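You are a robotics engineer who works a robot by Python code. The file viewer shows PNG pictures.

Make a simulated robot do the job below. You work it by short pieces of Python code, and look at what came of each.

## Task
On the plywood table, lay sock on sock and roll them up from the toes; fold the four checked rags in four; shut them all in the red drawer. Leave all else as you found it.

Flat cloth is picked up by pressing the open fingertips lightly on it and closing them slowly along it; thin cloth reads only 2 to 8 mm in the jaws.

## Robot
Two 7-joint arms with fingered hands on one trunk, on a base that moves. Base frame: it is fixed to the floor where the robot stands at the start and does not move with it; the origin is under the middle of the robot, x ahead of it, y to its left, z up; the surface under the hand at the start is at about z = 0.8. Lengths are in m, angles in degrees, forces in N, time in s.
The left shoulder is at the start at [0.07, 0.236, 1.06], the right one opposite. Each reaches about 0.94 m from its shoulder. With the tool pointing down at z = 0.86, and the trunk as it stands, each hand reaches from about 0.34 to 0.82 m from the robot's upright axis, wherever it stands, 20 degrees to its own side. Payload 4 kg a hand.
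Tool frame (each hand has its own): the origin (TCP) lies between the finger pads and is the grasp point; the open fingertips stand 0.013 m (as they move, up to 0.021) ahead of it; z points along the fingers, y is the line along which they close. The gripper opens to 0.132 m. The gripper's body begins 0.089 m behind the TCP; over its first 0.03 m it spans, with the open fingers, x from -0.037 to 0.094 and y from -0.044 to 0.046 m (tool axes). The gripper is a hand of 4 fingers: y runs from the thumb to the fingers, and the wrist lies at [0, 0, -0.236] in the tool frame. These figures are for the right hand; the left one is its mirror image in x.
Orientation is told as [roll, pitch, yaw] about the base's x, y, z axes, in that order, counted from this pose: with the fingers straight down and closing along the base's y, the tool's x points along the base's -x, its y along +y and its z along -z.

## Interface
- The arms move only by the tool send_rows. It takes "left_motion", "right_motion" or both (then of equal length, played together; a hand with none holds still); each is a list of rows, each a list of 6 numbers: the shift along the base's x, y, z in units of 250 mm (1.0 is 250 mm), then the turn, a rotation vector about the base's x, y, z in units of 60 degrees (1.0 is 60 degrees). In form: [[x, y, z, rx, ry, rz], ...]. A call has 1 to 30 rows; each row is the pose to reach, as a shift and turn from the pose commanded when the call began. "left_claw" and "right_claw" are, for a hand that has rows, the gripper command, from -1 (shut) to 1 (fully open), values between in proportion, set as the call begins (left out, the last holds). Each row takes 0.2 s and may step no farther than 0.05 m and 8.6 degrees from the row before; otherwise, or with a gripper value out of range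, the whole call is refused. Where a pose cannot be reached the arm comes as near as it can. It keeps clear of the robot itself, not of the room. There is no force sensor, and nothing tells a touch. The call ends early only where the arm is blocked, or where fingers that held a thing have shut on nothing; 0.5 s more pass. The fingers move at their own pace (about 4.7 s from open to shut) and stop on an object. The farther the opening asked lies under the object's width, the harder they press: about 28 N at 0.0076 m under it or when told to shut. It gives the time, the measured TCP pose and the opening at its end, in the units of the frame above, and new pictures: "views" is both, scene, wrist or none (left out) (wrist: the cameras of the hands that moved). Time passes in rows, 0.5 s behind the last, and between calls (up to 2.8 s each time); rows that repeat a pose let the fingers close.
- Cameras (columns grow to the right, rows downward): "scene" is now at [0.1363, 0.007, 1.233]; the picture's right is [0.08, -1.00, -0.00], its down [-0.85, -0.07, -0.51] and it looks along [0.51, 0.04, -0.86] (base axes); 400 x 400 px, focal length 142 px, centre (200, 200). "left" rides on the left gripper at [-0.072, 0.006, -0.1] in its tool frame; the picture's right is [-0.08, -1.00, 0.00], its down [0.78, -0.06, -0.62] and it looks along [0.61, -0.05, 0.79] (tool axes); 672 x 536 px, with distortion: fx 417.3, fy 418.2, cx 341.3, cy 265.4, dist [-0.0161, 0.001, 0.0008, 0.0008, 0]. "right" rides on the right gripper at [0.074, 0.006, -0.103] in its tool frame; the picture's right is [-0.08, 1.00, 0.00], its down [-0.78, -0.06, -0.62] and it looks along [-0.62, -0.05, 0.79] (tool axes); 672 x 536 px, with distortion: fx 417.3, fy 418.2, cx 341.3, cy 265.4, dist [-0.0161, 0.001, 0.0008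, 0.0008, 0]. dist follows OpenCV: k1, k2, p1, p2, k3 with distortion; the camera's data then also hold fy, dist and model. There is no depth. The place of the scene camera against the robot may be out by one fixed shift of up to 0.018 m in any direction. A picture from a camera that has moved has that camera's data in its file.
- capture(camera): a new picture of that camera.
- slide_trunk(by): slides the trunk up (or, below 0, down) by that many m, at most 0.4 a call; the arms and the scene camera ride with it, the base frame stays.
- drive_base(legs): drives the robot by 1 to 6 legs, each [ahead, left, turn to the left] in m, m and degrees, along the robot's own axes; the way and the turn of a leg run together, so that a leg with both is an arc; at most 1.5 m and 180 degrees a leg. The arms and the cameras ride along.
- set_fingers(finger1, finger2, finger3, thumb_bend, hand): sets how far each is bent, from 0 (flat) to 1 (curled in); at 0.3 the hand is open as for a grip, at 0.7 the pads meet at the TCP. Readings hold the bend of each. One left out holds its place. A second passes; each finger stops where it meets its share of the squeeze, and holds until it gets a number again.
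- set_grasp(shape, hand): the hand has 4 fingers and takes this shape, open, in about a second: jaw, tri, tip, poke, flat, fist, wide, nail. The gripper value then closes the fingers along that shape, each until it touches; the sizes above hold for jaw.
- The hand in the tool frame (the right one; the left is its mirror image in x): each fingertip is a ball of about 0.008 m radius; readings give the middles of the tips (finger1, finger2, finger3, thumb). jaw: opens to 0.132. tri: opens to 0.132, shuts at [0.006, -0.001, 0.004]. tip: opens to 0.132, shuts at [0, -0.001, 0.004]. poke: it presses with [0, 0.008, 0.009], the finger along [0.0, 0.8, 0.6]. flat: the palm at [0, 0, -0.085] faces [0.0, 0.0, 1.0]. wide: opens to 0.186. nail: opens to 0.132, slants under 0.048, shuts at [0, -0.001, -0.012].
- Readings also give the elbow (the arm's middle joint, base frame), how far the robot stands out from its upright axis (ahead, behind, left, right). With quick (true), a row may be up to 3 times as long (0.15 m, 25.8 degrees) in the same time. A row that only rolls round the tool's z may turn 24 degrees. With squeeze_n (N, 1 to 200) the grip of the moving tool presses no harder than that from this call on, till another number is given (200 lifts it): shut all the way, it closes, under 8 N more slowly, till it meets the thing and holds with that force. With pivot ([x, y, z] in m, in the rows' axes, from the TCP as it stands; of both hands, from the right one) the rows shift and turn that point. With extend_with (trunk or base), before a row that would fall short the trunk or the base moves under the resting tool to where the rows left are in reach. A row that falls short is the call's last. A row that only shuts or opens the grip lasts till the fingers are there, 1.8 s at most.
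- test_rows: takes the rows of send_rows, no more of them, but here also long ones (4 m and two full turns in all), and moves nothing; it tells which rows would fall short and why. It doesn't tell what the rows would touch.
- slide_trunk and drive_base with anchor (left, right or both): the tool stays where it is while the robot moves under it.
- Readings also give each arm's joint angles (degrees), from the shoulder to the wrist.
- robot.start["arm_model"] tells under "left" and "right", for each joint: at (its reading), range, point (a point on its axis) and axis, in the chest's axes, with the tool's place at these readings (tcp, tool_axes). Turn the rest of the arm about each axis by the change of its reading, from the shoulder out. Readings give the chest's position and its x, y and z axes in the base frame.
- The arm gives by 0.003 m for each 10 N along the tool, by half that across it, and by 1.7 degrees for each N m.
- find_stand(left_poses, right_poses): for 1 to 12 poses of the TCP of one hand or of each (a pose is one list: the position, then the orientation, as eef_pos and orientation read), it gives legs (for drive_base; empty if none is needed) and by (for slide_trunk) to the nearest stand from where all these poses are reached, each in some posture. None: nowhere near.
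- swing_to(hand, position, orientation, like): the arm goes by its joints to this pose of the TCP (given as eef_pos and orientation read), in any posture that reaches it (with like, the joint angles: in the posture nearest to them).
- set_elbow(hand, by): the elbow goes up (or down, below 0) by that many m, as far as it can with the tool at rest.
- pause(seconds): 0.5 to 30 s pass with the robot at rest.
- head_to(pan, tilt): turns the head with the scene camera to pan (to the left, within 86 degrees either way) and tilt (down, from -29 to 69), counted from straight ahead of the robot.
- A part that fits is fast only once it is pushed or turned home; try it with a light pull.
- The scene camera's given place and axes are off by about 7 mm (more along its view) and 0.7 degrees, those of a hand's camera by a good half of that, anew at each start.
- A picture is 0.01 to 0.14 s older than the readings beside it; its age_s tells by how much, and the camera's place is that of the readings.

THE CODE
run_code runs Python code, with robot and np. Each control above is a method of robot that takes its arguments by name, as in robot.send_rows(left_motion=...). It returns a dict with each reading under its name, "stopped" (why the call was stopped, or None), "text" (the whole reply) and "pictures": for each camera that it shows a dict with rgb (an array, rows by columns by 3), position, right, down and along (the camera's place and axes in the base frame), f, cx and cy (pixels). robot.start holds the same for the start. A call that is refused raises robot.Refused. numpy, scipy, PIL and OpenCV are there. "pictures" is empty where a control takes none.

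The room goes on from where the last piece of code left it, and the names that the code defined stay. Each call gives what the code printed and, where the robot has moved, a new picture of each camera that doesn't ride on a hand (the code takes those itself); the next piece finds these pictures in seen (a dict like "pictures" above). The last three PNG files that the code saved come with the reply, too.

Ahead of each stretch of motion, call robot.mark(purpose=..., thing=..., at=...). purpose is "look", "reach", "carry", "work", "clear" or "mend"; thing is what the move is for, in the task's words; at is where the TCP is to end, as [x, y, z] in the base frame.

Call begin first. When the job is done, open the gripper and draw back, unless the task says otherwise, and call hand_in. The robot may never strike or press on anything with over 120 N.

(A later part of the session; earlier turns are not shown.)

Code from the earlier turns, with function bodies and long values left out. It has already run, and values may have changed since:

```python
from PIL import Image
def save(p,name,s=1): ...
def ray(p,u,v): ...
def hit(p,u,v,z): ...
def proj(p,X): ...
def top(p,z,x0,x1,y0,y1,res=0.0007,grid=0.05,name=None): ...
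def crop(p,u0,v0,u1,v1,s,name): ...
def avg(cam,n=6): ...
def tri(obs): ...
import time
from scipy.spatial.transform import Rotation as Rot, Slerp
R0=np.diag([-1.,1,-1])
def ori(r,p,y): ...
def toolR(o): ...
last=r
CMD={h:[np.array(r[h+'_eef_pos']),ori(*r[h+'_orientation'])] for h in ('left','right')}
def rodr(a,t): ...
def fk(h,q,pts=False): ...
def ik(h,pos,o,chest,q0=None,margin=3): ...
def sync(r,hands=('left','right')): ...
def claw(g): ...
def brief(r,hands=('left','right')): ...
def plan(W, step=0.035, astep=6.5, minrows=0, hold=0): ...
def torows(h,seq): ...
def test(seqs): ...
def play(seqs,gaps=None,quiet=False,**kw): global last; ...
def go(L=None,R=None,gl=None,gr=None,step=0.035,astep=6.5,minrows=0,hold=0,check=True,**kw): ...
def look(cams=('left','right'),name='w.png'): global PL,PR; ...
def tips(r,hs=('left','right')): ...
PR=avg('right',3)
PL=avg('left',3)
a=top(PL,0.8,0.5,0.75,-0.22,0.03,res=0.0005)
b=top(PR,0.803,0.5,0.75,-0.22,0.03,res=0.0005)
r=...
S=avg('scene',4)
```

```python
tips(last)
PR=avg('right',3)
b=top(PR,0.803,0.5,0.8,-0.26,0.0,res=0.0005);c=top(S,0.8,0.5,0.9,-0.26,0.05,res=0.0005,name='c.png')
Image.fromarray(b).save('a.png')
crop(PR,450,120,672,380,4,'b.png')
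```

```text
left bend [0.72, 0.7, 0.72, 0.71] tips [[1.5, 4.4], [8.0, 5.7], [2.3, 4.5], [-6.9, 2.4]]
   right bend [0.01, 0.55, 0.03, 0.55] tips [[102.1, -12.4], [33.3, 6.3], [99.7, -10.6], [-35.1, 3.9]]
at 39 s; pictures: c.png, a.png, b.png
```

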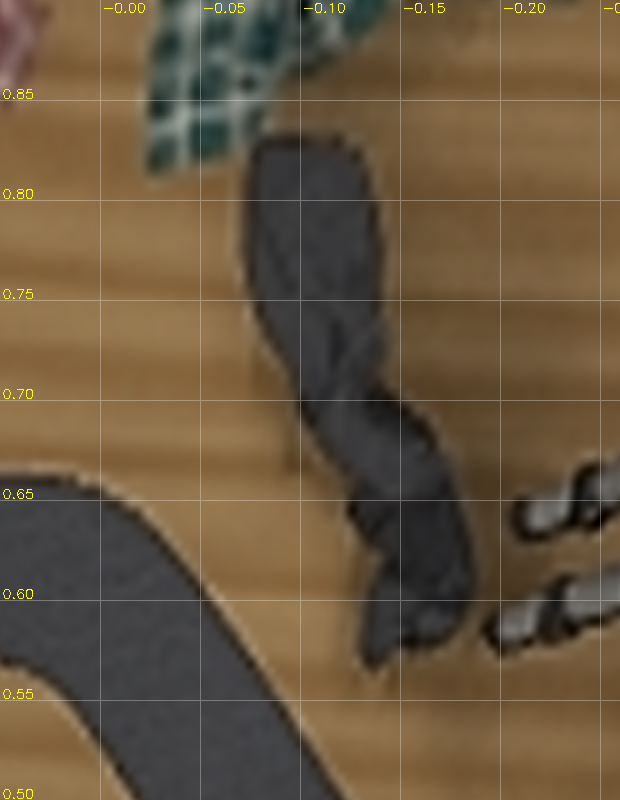

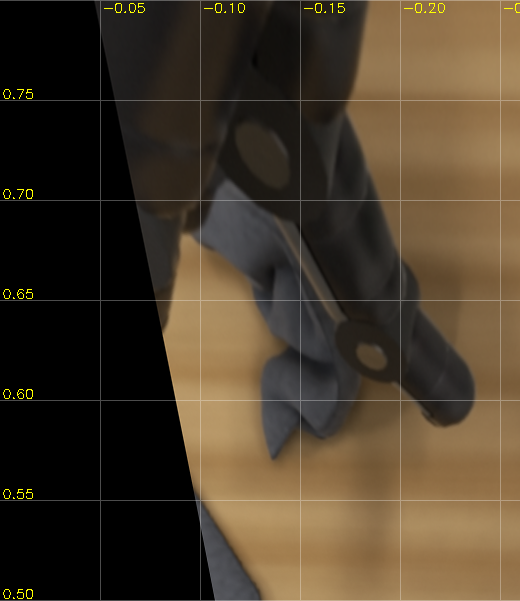

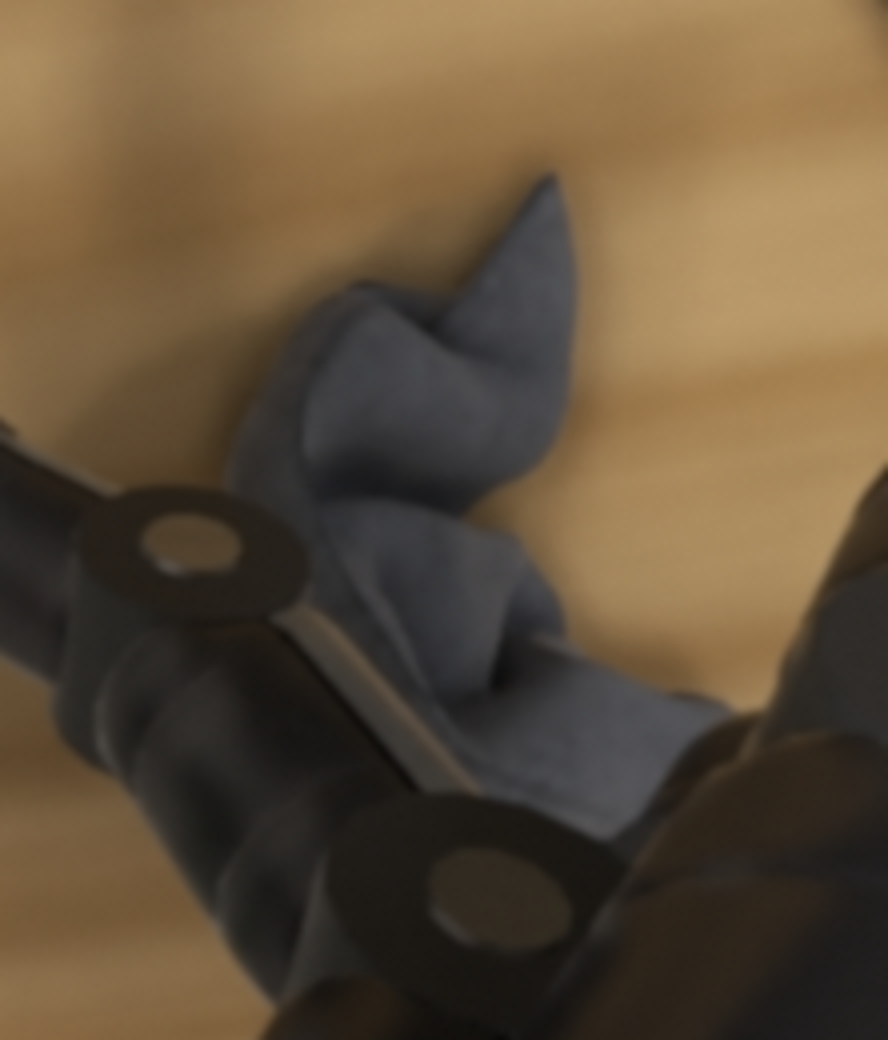

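```python
robot.mark(purpose="mend",thing="the far sock's caught toe",at=[0.615,-0.148,0.85])
r=robot.set_grasp(shape="jaw",hand="right")
t0=time.time()
r=go(R=[([0.58,-0.19,0.90],None),([0.615,-0.148,0.86],ori(0,0,5))],L=[([0.6,0.08,1.07],ori(0,0,-25)),([0.64,0.15,0.95],ori(0,0,0))],gr=0.08,gl=0.06,squeeze_n=200)
print(time.time()-t0)
PR=avg('right',3); PL=avg('left',2)
crop(PR,150,20,560,360,2.5,'b.png')
top(PR,0.803,0.53,0.8,-0.26,-0.03,res=0.0004,name='a.png')
```

```text
left [0.6385 0.15   0.9513] [0.2, 0.1, 0.0] err [-1.5  0.   1.3] gap 0.0598 q [126.6, 26.9, -125.0, 108.4, -64.2, 25.2, -102.7]
right [ 0.6134 -0.1483  0.8612] [-0.2, -0.2, 5.0] err [-1.6 -0.3  1.2] gap 0.0787 q [116.2, 27.8, -126.2, 112.8, -60.2, 12.2, 76.1]
1.1062209606170654
at 43 s; pictures: scene, b.png, a.png
```

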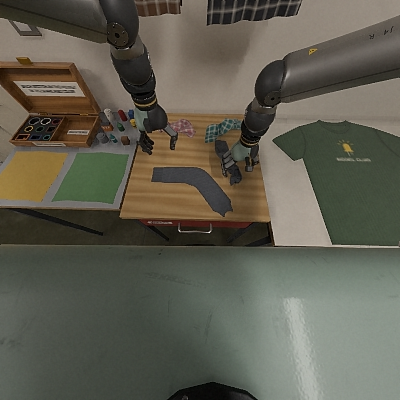

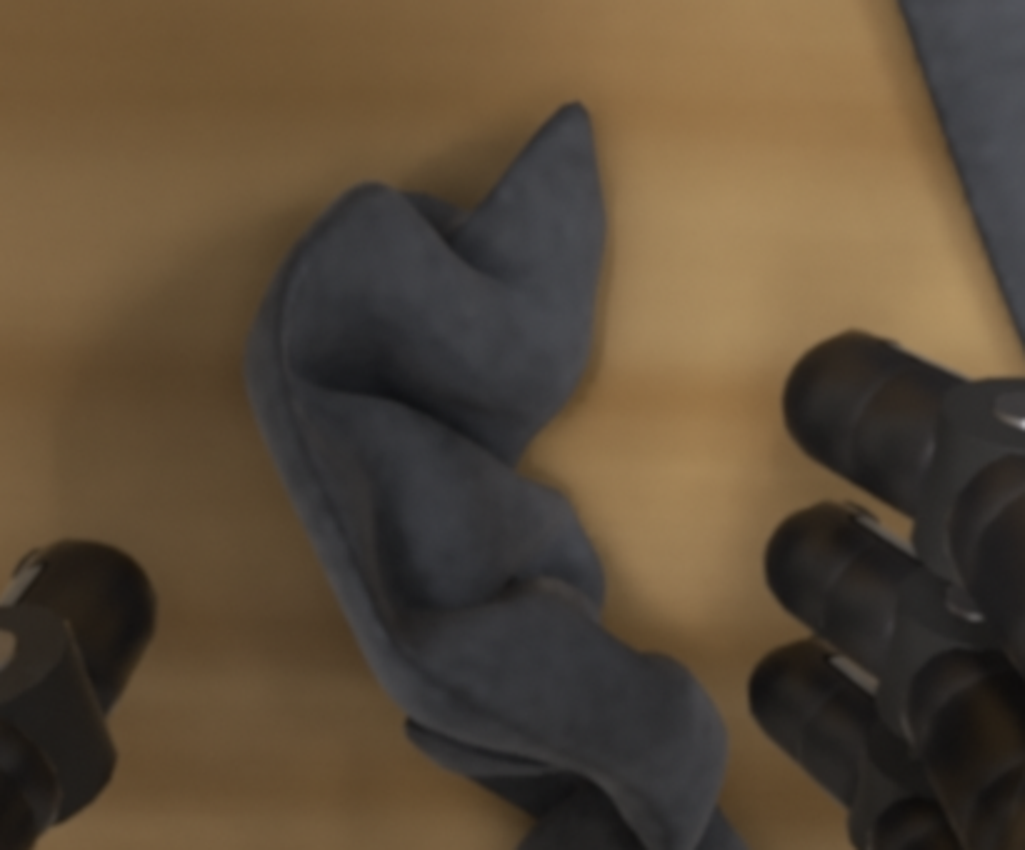

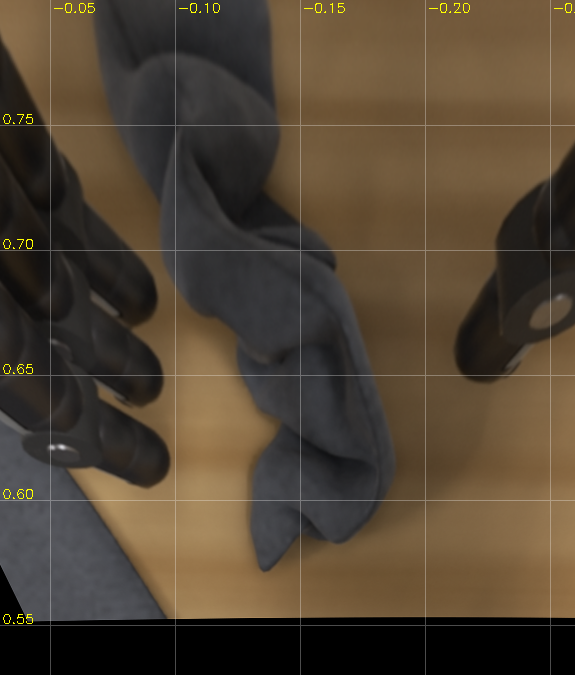

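```python
r=go(R=[([0.615,-0.157,0.8145],None)],minrows=3)
r=go(R=[(None,None)],gr=0,hold=13); tips(r,['right'])
look(('right',),'a.png'); A=PR
r=go(R=[([0.615,-0.157,0.845],None)],minrows=4); tips(r,['right'])
look(('right',),'b.png')
Image.fromarray(np.hstack([A['rgb'],PR['rgb']])).save('w.png')
import os; os.remove('a.png'); os.remove('b.png')
```

```text
right [ 0.6138 -0.1577  0.8161] [-0.1, -0.1, 5.1] err [-1.2 -0.7  1.6] gap 0.079 q [109.6, 28.9, -126.3, 110.7, -59.6, 6.8, 73.2]
right [ 0.6143 -0.1569  0.8174] [0.0, -0.2, 5.2] err [-0.7  0.1  2.9] gap 0.0 q [109.7, 28.9, -126.2, 110.7, -59.6, 6.9, 73.0]
   right bend [0.78, 0.71, 0.75, 0.66] tips [[-9.7, 0.0], [3.8, 5.4], [-5.7, 2.2], [-16.9, 4.1]]
right [ 0.6143 -0.1577  0.8452] [0.0, -0.1, 5.0] err [-0.7 -0.7  0.2] gap 0.0 q [112.6, 30.0, -124.4, 112.1, -62.0, 9.6, 73.6]
   right bend [0.79, 0.68, 0.8, 0.7] tips [[-12.1, -0.8], [9.1, 8.1], [-13.3, -2.2], [-4.3, -1.3]]
at 52 s; pictures: scene, w.png
```

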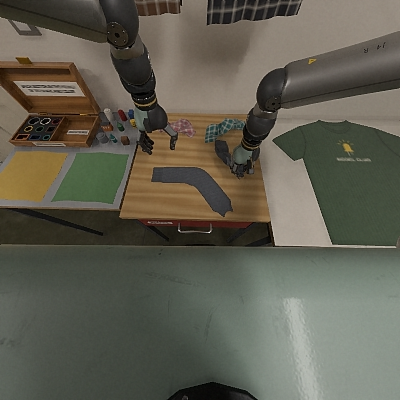

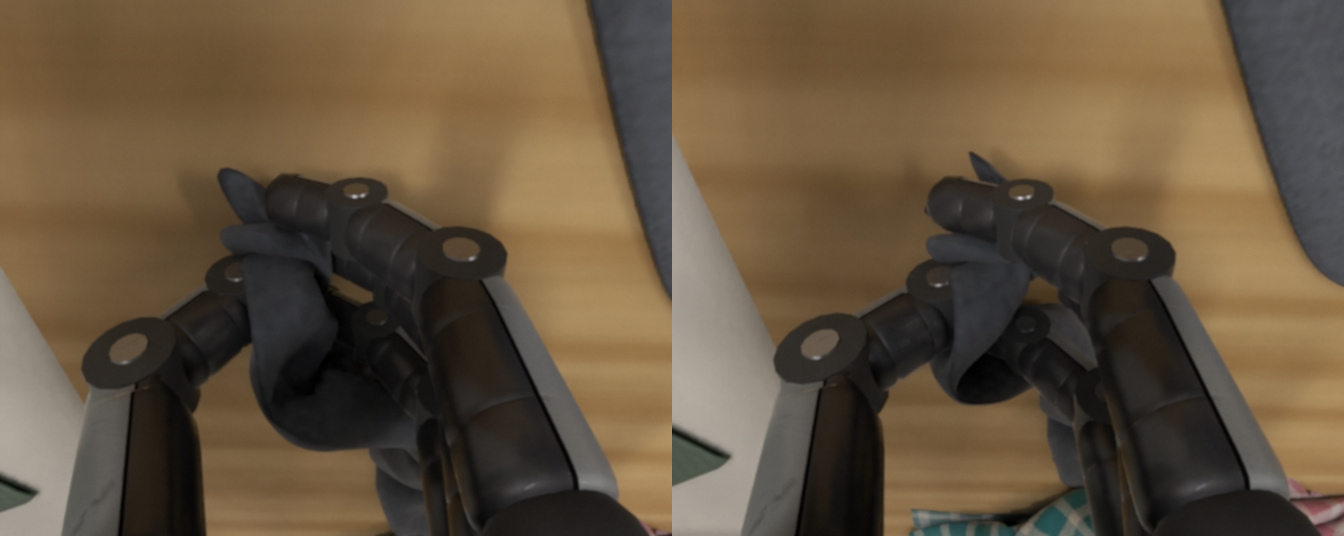

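```python
S=avg('scene',8); crop(S,210,125,280,195,12,'a.png')
PL=avg('left',2); save(PL,'b.png')
PR=avg('right',3); crop(PR,180,110,480,420,3,'c.png')
```

```text
at 52 s; pictures: a.png, b.png, c.png
```

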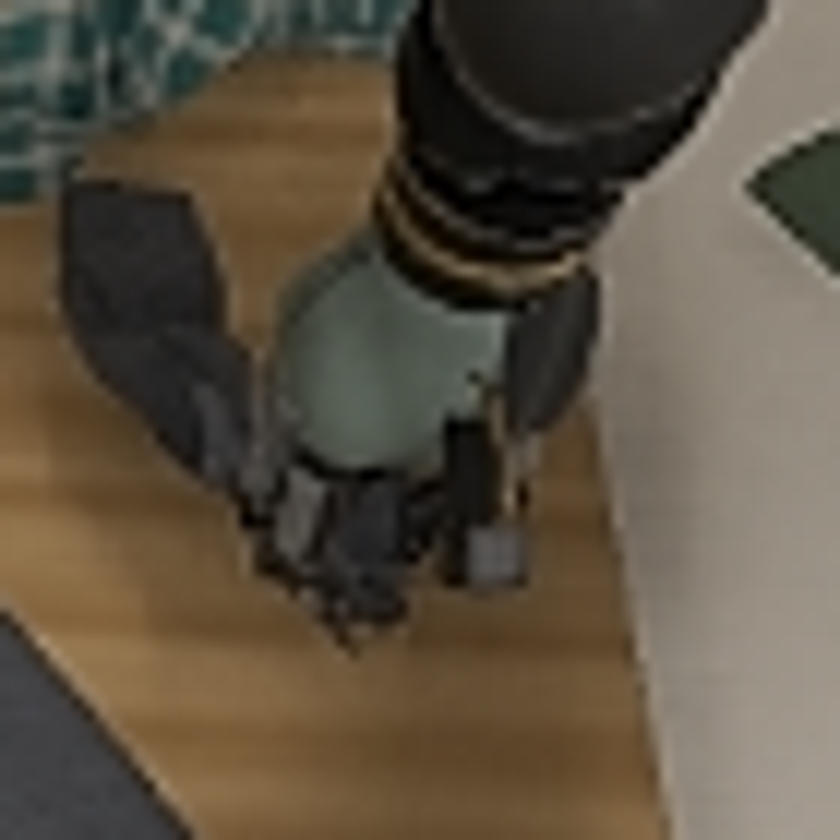

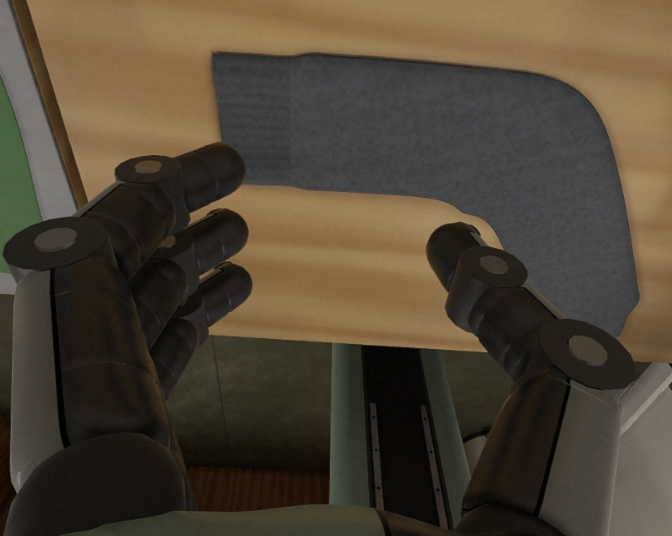

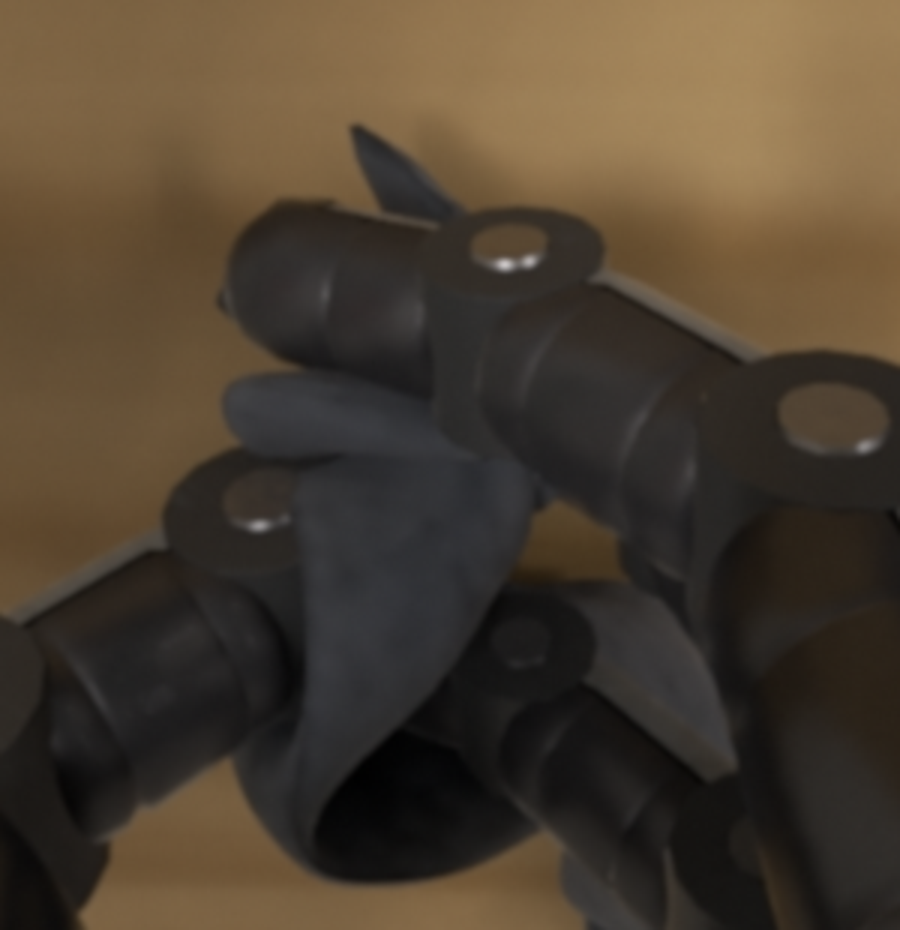

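```python
ims=[]
for z in (0.86,0.875):
    r=go(R=[([0.615,-0.157,z],None)],minrows=3); tips(r,['right'])
    PR=robot.capture(camera='right')['pictures']['right']; ims.append(PR['rgb'])
Image.fromarray(np.hstack(ims)).save('w.png')
S=avg('scene',8); crop(S,210,125,280,195,10,'a.png')
```

```text
right [ 0.615  -0.1574  0.8582] [-0.1, 0.0, 4.9] err [ 0.  -0.4 -1.8] gap 0.0 q [114.0, 30.3, -123.5, 112.7, -63.3, 10.9, 74.0]
   right bend [0.79, 0.66, 0.8, 0.72] tips [[-12.5, -1.9], [10.8, 9.5], [-13.3, -2.2], [-1.4, -2.4]]
right [ 0.6156 -0.1576  0.8698] [-0.2, 0.0, 4.9] err [ 0.6 -0.6 -5.2] gap 0.0 q [115.2, 30.6, -122.7, 113.1, -64.3, 12.2, 74.2]
   right bend [0.79, 0.65, 0.8, 0.73] tips [[-14.1, -1.7], [11.8, 10.2], [-13.3, -2.2], [-0.8, -3.5]]
at 55 s; pictures: scene, w.png, a.png
```

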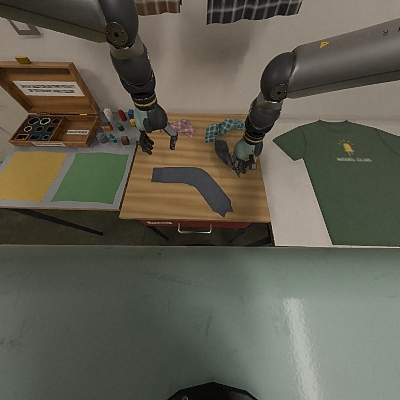

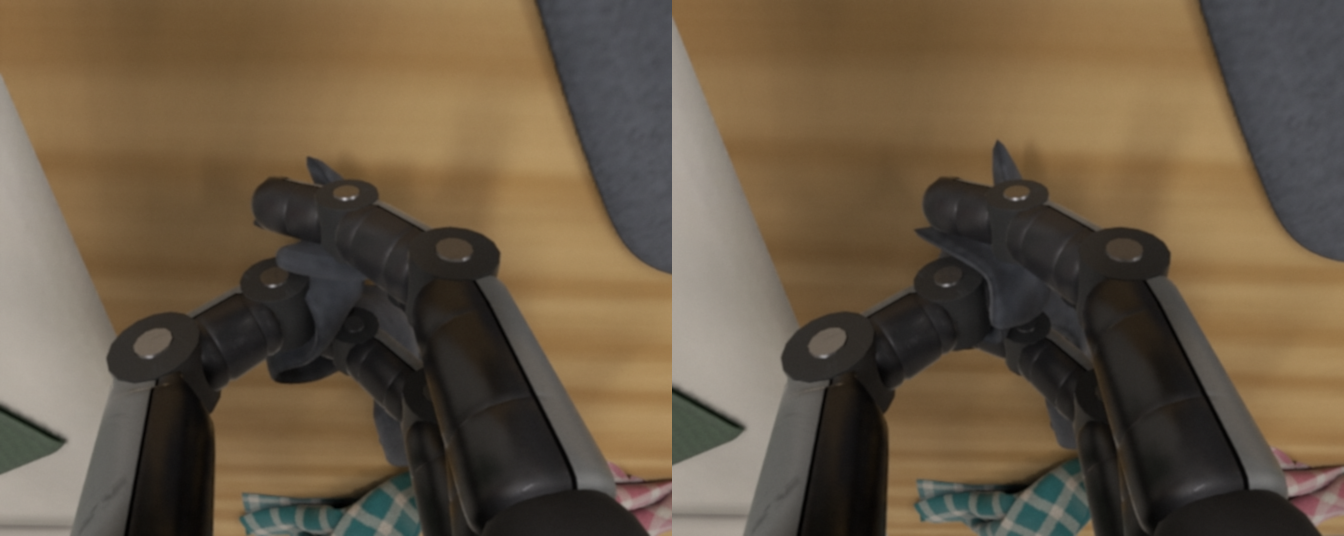

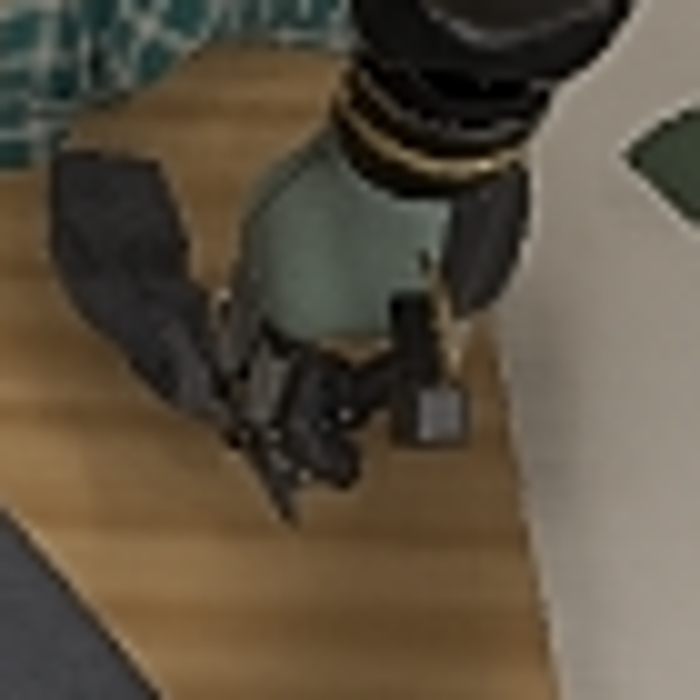

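```python
ims=[]
for p in ([0.595,-0.162,0.875],[0.575,-0.167,0.872]):
    r=go(R=[(p,None)],minrows=4); tips(r,['right'])
    PR=robot.capture(camera='right')['pictures']['right']; ims.append(PR['rgb'])
Image.fromarray(np.hstack(ims)).save('w.png')
S=avg('scene',8); crop(S,210,125,280,195,10,'a.png')
```

```text
right [ 0.5972 -0.1621  0.8716] [-0.2, -0.3, 4.8] err [ 2.2 -0.1 -3.4] gap 0.0 q [116.8, 32.3, -123.4, 117.7, -63.8, 11.0, 76.6]
   right bend [0.79, 0.64, 0.8, 0.82] tips [[-14.1, -1.7], [14.1, 10.8], [-13.3, -2.2], [2.0, -1.7]]
right [ 0.5798 -0.1669  0.8683] [-0.2, -0.6, 4.6] err [ 4.8  0.1 -3.7] gap 0.0 q [116.9, 34.1, -123.2, 121.8, -64.1, 8.9, 78.9]
   right bend [0.79, 0.64, 0.8, 0.85] tips [[-14.1, -1.7], [13.7, 11.2], [-13.3, -2.2], [2.4, -0.7]]
at 57 s; pictures: scene, w.png, a.png
```

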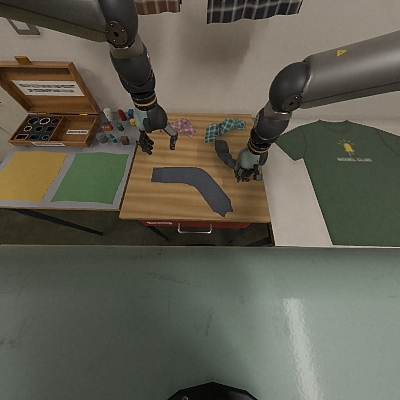

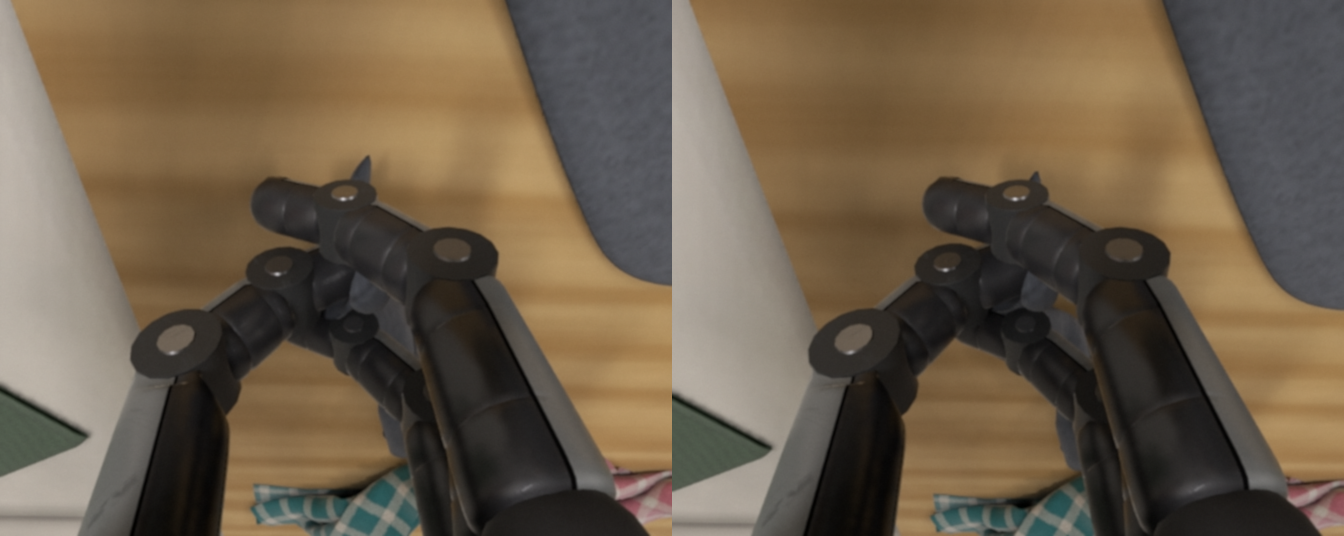

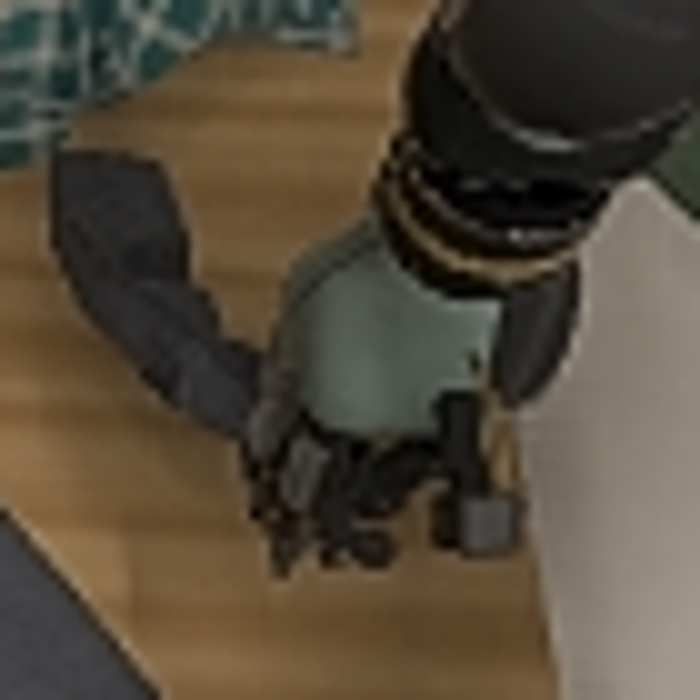

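```python
def rv(axis,deg): 
    a=np.array(axis,float); return Rot.from_rotvec(a/np.linalg.norm(a)*np.radians(deg))
robot.mark(purpose="look",thing="the far sock's caught toe",at=[0.60,-0.01,0.85])
r=go(L=[([0.60,-0.01,0.85],rv([1,0,0],-25)*ori(0,0,90))],gl=0.12)
PL=avg('left',4); save(PL,'a.png',1.5)
```

```text
left [ 0.5977 -0.0101  0.8507] [-0.1, 24.7, 89.8] err [-2.3 -0.1  0.7] gap 0.1186 q [97.4, 30.1, -107.5, 112.4, -50.3, 3.9, -7.8]
at 61 s; pictures: scene, a.png
```

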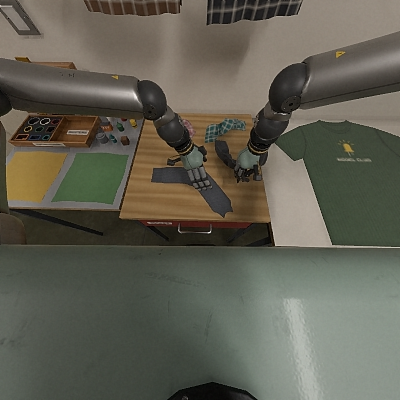

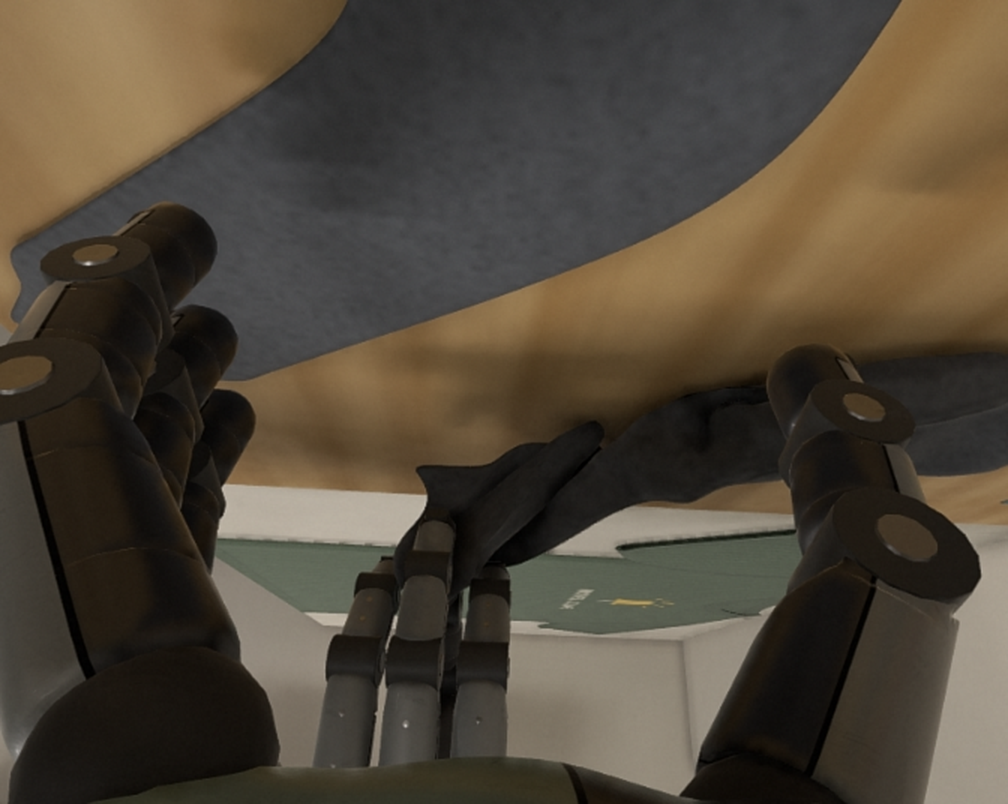

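```python
def crop2(p,u0,v0,u1,v1,s,name,gamma=0.6,flip=False):
    a=(255*(p['rgb'][v0:v1,u0:u1]/255.)**gamma).astype(np.uint8)
    if flip: a=a[::-1,::-1]
    im=Image.fromarray(np.ascontiguousarray(a)); im=im.resize((int(im.width*s),int(im.height*s)),Image.BICUBIC); im.save(name)
PL=avg('left',10)
crop2(PL,240,230,520,420,4,'a.png',0.5,True)
for z in (0.795,0.80): print(hit(PL,397,284,z))
```

```text
[ 0.64233381 -0.15088557  0.795     ]
[ 0.64021336 -0.14024407  0.8       ]
at 61 s; pictures: a.png
```

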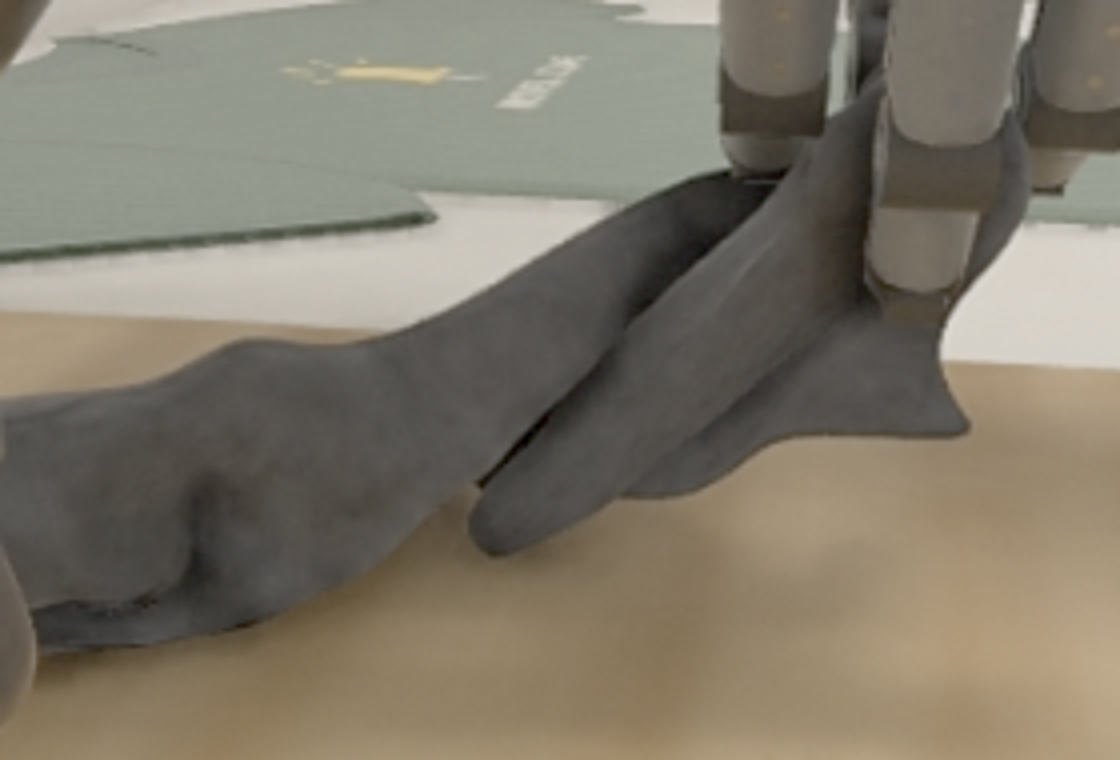

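```python
robot.mark(purpose="mend",thing="the far sock's caught toe",at=[0.642,-0.152,0.895])
r=go(R=[([0.61,-0.16,0.885],None),([0.642,-0.152,0.893],None)],minrows=6); tips(r,['right'])
PL=avg('left',10)
crop2(PL,280,230,520,420,4,'a.png',0.5,True)
```

```text
right [ 0.6404 -0.1531  0.8927] [-0.3, 0.2, 4.9] err [-1.6 -1.1 -0.3] gap 0.0 q [117.1, 28.3, -122.4, 107.5, -65.4, 16.9, 71.2]
   right bend [0.79, 0.63, 0.8, 0.86] tips [[-14.1, -1.7], [13.7, 11.2], [-13.3, -2.2], [4.0, -1.7]]
at 63 s; pictures: scene, a.png
```

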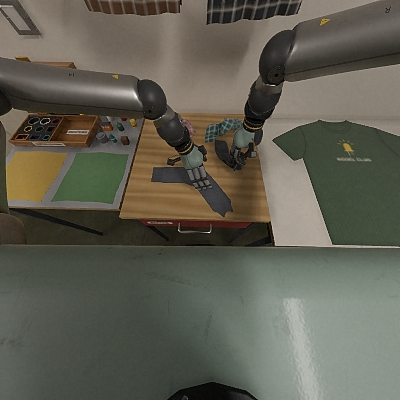

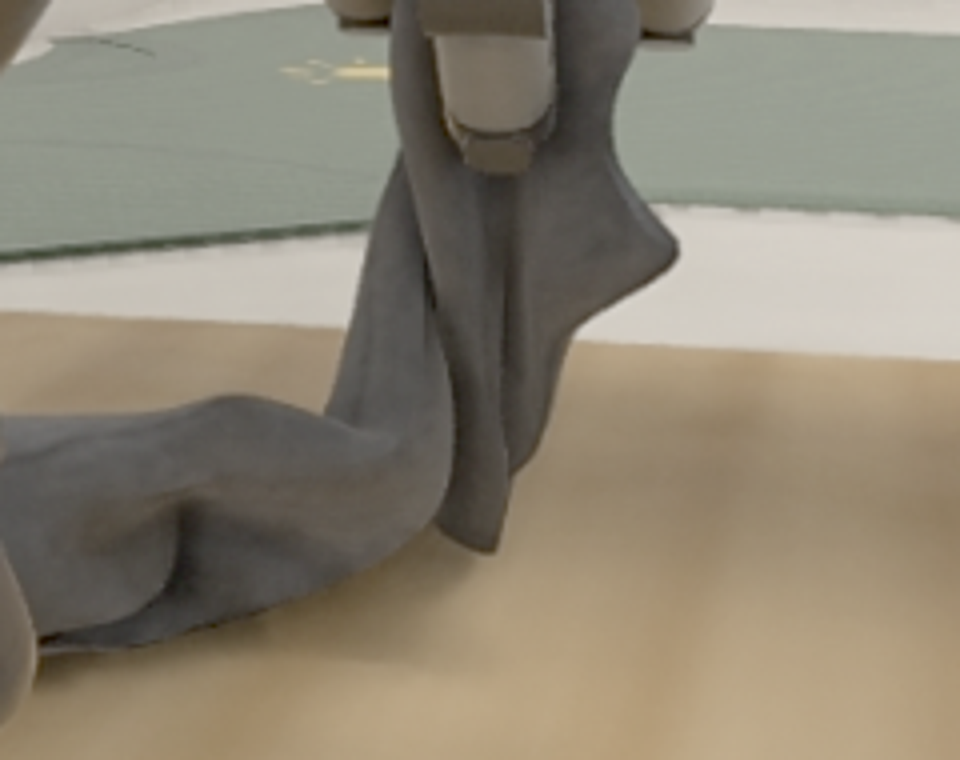

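```python
for z in (0.905,0.915,0.925,0.935):
    r=go(R=[([0.642,-0.152,z],None)],minrows=1); tips(r,['right'])
    if r['right_eef_pos'][2]-z>0: break
PL=avg('left',6)
crop2(PL,280,230,520,470,3,'a.png',0.5,True)
```

```text
right [ 0.6411 -0.1534  0.9004] [-0.2, 0.1, 4.9] err [-0.9 -1.4 -4.6] gap 0.0 q [117.9, 28.6, -121.8, 107.8, -66.2, 17.5, 71.2]
   right bend [0.79, 0.63, 0.8, 0.86] tips [[-14.1, -1.7], [16.1, 12.8], [-13.3, -2.2], [2.8, -1.5]]
right [ 0.6417 -0.1534  0.9127] [-0.3, -0.1, 4.9] err [-0.3 -1.4 -2.3] gap 0.0 q [119.0, 28.8, -121.2, 107.8, -67.1, 18.6, 71.0]
   right bend [0.79, 0.63, 0.8, 0.86] tips [[-14.1, -1.7], [16.0, 10.0], [-13.3, -2.2], [3.8, -2.4]]
right [ 0.6415 -0.1532  0.9216] [-0.3, -0.1, 4.9] err [-0.5 -1.2 -3.4] gap 0.0 q [119.9, 28.9, -120.6, 107.9, -67.9, 19.5, 71.0]
   right bend [0.79, 0.63, 0.8, 0.85] tips [[-14.1, -1.7], [15.4, 12.4], [-13.3, -2.2], [3.7, -1.3]]
right [ 0.6398 -0.1509  0.9408] [-0.1, -0.4, 4.9] err [-2.2  1.1  5.8] gap 0.0 q [122.0, 28.9, -120.5, 107.8, -68.3, 21.7, 70.8]
   right bend [0.79, 0.64, 0.8, 0.86] tips [[-14.1, -1.7], [13.1, 11.0], [-13.3, -2.2], [4.7, -2.4]]
at 67 s; pictures: scene, a.png
```

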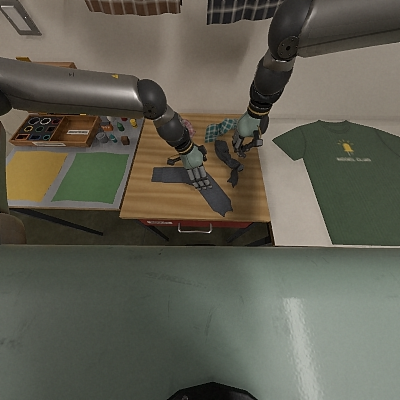

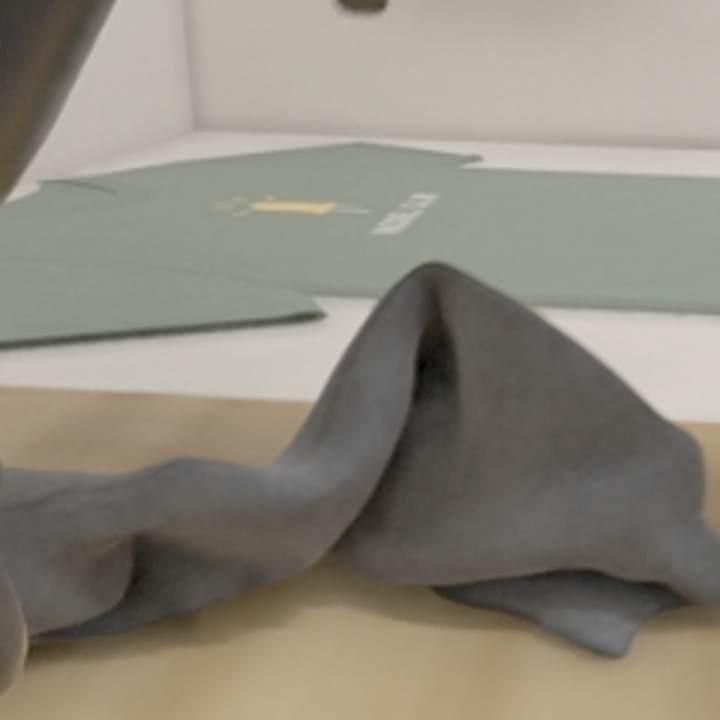

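```python
S=avg('scene',8); top(S,0.805,0.5,0.95,-0.3,0.05,res=0.0006,name='a.png')
PR=avg('right',3); PL=avg('left',3)
Image.fromarray(np.hstack([PL['rgb'][::-1,::-1],PR['rgb']])).save('w.png')
```

```text
at 67 s; pictures: a.png, w.png
```

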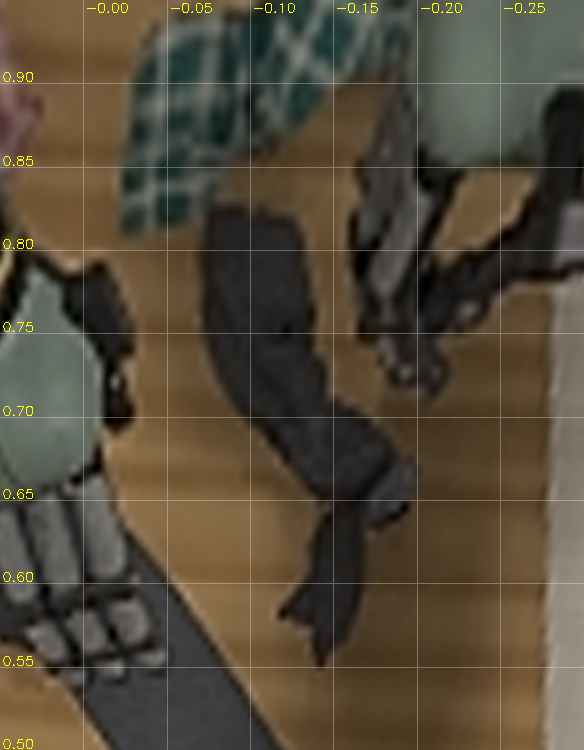

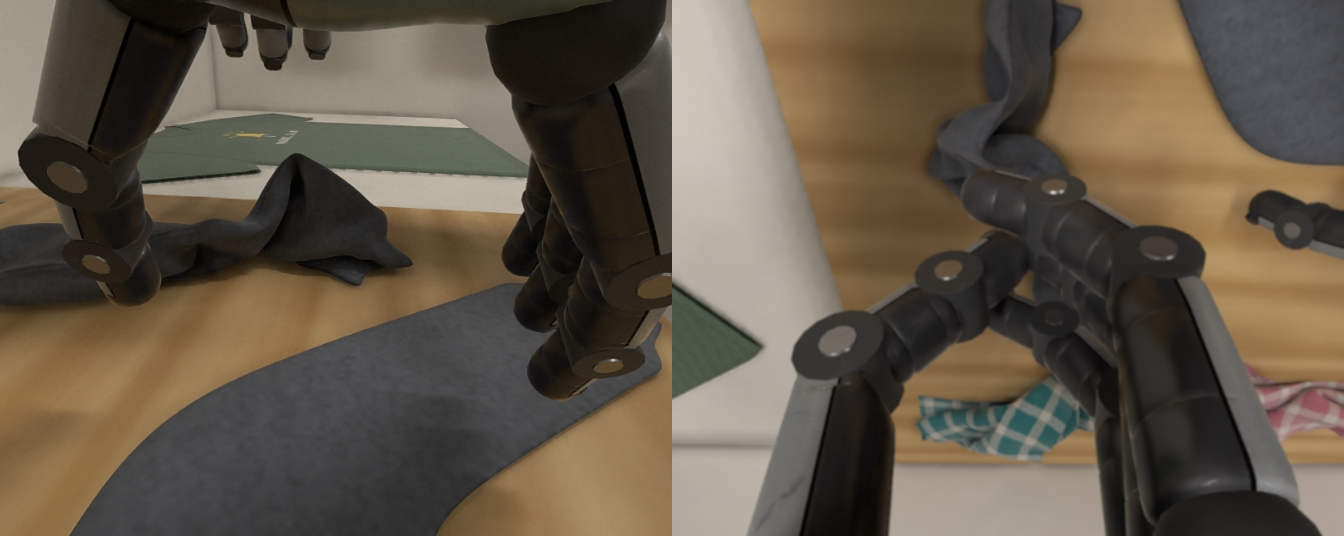

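```python
sv={h:list(CMD[h]) for h in CMD}
oA=ori(0,0,5)
oB=rv([0,1,0],-80)*ori(0,0,0)
zt=toolR(oB)[:,2]; print(zt)
oC=rv(zt,-90)*oB; oD=rv(zt,-180)*oB
s=plan({'right':[([0.795,-0.10,0.87],oA),([0.795,-0.10,0.82],oA),([0.75,-0.13,0.93],rv([0,1,0],-40)),([0.72,-0.145,0.965],oB),([0.715,-0.145,0.95],oC),([0.71,-0.145,0.93],oD),([0.73,-0.145,0.99],oD)]})
print(len(s['right'])); print(test(s))
robot.mark(purpose="mend",thing="the far sock's leg",at=[0.795,-0.10,0.87])
r=go(R=[([0.795,-0.10,0.87],oA)],gr=0.085,minrows=12)
PR=avg('right',3); save(PR,'b.png',1.5); top(PR,0.806,0.68,0.92,-0.22,0.02,res=0.0004,name='a.png')
```

```text
[ 0.98480775  0.         -0.17364818]
54
right hand would fall short: row 12, 13, 14, 15, 16, 17, 18, 19, 20, 21, 22, 23, 24, 25, 26, 27, 28, 29, 30 (row 12: joint 3, 5 at its end (1 is at the shoulder); short by 0.005 m and 8.0 degrees; another posture of the arm reaches the last pose; with extend_with the robot looks for a place from which the rows are in reach)
right [ 0.7946 -0.099   0.871 ] [0.1, -0.1, 5.0] err [-0.4  1.   1. ] gap 0.0829 q [106.0, 4.7, -127.7, 58.9, -65.5, 31.8, 51.0]
at 69 s; pictures: scene, b.png, a.png
```

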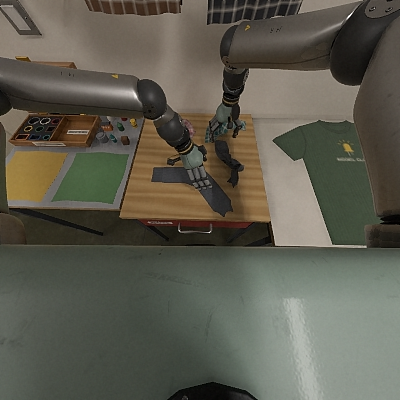

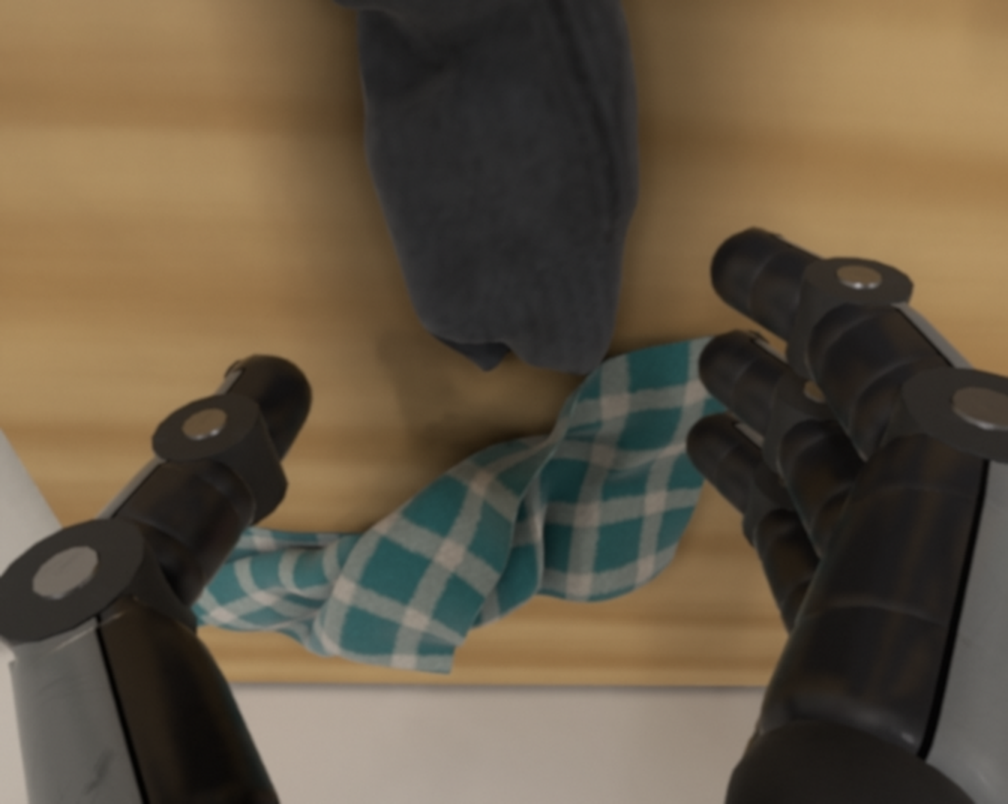

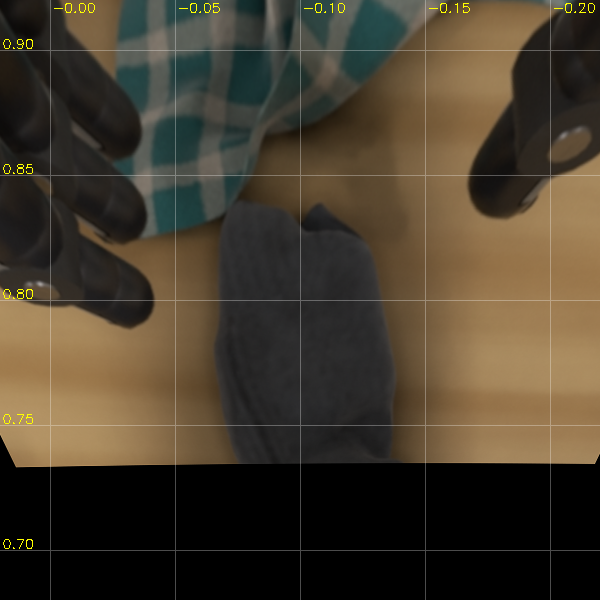

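```python
def frameR(z,x):
    z=np.array(z,float); z/=np.linalg.norm(z); x=np.array(x,float); x-=z*(x@z); x/=np.linalg.norm(x)
    return Rot.from_matrix(np.column_stack([x,np.cross(z,x),z])@R0.T)
def dirv(az,el): return np.array([np.cos(np.radians(el))*np.cos(np.radians(az)),np.cos(np.radians(el))*np.sin(np.radians(az)),np.sin(np.radians(el))])
for az in (30,50,70,90):
  for el in (-10,-25):
    zt=dirv(az,el); oB=frameR(zt,[0,0,-1]); oC=rv(zt,-90)*oB; oD=rv(zt,-180)*oB
    hz=dirv(az,0); A0=np.array([0.64,-0.145,0])
    s=plan({'right':[([0.785,-0.10,0.82],oA),([0.72,-0.12,0.93],Slerp([0,1],Rot.concatenate([oA,oB]))(0.5)),(A0+hz*0.05+[0,0,0.965],oB),(A0+hz*0.05+[0,0,0.95],oC),(A0+hz*0.05+[0,0,0.93],oD),(A0+hz*0.07+[0,0,0.99],oD)]})
    print(az,el,test(s)[:230])
```

```text
30 -10 right hand would fall short: row 25, 26, 27, 28, 29, 30 (row 25: joint 3, 7 at its end (1 is at the shoulder); short by 0.001 m and 3.0 degrees; another posture of the arm reaches the last pose; with extend_with the robot looks fo
30 -25 every row is in reach
50 -10 right hand would fall short: row 25, 27, 28, 29, 30 (row 25: joint 6 at its end (1 is at the shoulder); short by 0.001 m and 237.0 degrees; another posture of the arm reaches the last pose; with extend_with the robot looks for a p
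50 -25 right hand would fall short: row 25 (row 25: joint 5, 7 at its end (1 is at the shoulder); short by 0.002 m and 10.0 degrees; another posture of the arm reaches the last pose; with extend_with the robot looks for a place from whic
70 -10 right hand would fall short: row 23, 24 (row 23: joint 5, 7 at its end (1 is at the shoulder); short by 0.001 m and 15.0 degrees; another posture of the arm reaches the last pose; with extend_with the robot looks for a place from 
70 -25 right hand would fall short: row 23, 24, 25 (row 23: joint 5, 7 at its end (1 is at the shoulder); short by 0.001 m and 29.0 degrees; another posture of the arm reaches the last pose; with extend_with the robot looks for a place f
90 -10 right hand would fall short: row 21, 22, 23, 24 (row 21: joint 5, 7 at its end (1 is at the shoulder); short by 0.002 m and 26.0 degrees; another posture of the arm reaches the last pose; with extend_with the robot looks for a pla
90 -25 right hand would fall short: row 21, 22, 23, 24, 25 (row 21: joint 5, 7 at its end (1 is at the shoulder); short by 0.0 m and 33.0 degrees; another posture of the arm reaches the last pose; with extend_with the robot looks for a p
at 69 s; pictures: scene
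```

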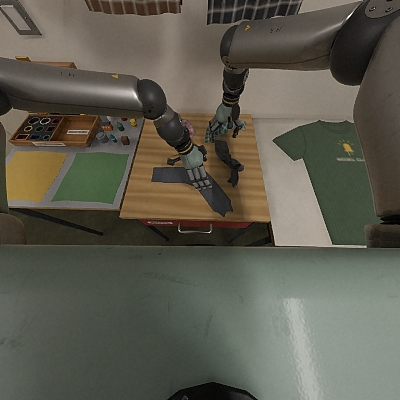

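```python
r=go(R=[([0.785,-0.102,0.8165],oA)],minrows=4)
r=go(R=[(None,None)],gr=0,hold=14); tips(r,['right'])
PR=robot.capture(camera='right')['pictures']['right']; A=PR
zt=dirv(28,-22); oB=frameR(zt,[0,0,-1]); oC=rv(zt,-90)*oB; oD=rv(zt,-180)*oB; hz=dirv(28,0); A0=np.array([0.64,-0.145,0.80])
r=go(R=[([0.755,-0.10,0.89],Slerp([0,1],Rot.concatenate([oA,oB]))(0.5)),(A0+hz*0.09+[0,0,0.125],oB)],step=0.02); tips(r,['right'])
PR=avg('right',2); PL=avg('left',3)
Image.fromarray(np.hstack([A['rgb'],PR['rgb']])).save('w.png')
crop2(PL,200,150,672,536,2,'a.png',0.55,True)
```

```text
right [ 0.7839 -0.1016  0.8179] [0.3, -0.1, 5.0] err [-1.1  0.4  1.4] gap 0.0829 q [101.1, 6.4, -126.8, 60.9, -62.6, 26.2, 52.5]
right [ 0.7843 -0.1029  0.8205] [0.0, -0.1, 4.9] err [-0.7 -0.9  4. ] gap 0.0 q [101.2, 6.2, -126.9, 60.6, -62.9, 26.5, 52.3]
   right bend [0.79, 0.7, 0.79, 0.68] tips [[-13.7, -2.2], [7.2, 6.3], [-13.8, -2.6], [-11.7, 2.5]]
right [ 0.7174 -0.1023  0.9262] [0.7, -68.1, 27.6] err [-2.1  0.4  1.2] gap 0.0 q [90.5, 56.8, -124.0, 128.5, 15.8, -41.9, -7.6]
   right bend [0.79, 0.67, 0.79, 0.72] tips [[-13.7, -2.2], [9.5, 9.2], [-13.8, -2.6], [-2.8, -1.3]]
at 82 s; pictures: scene, w.png, a.png
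```

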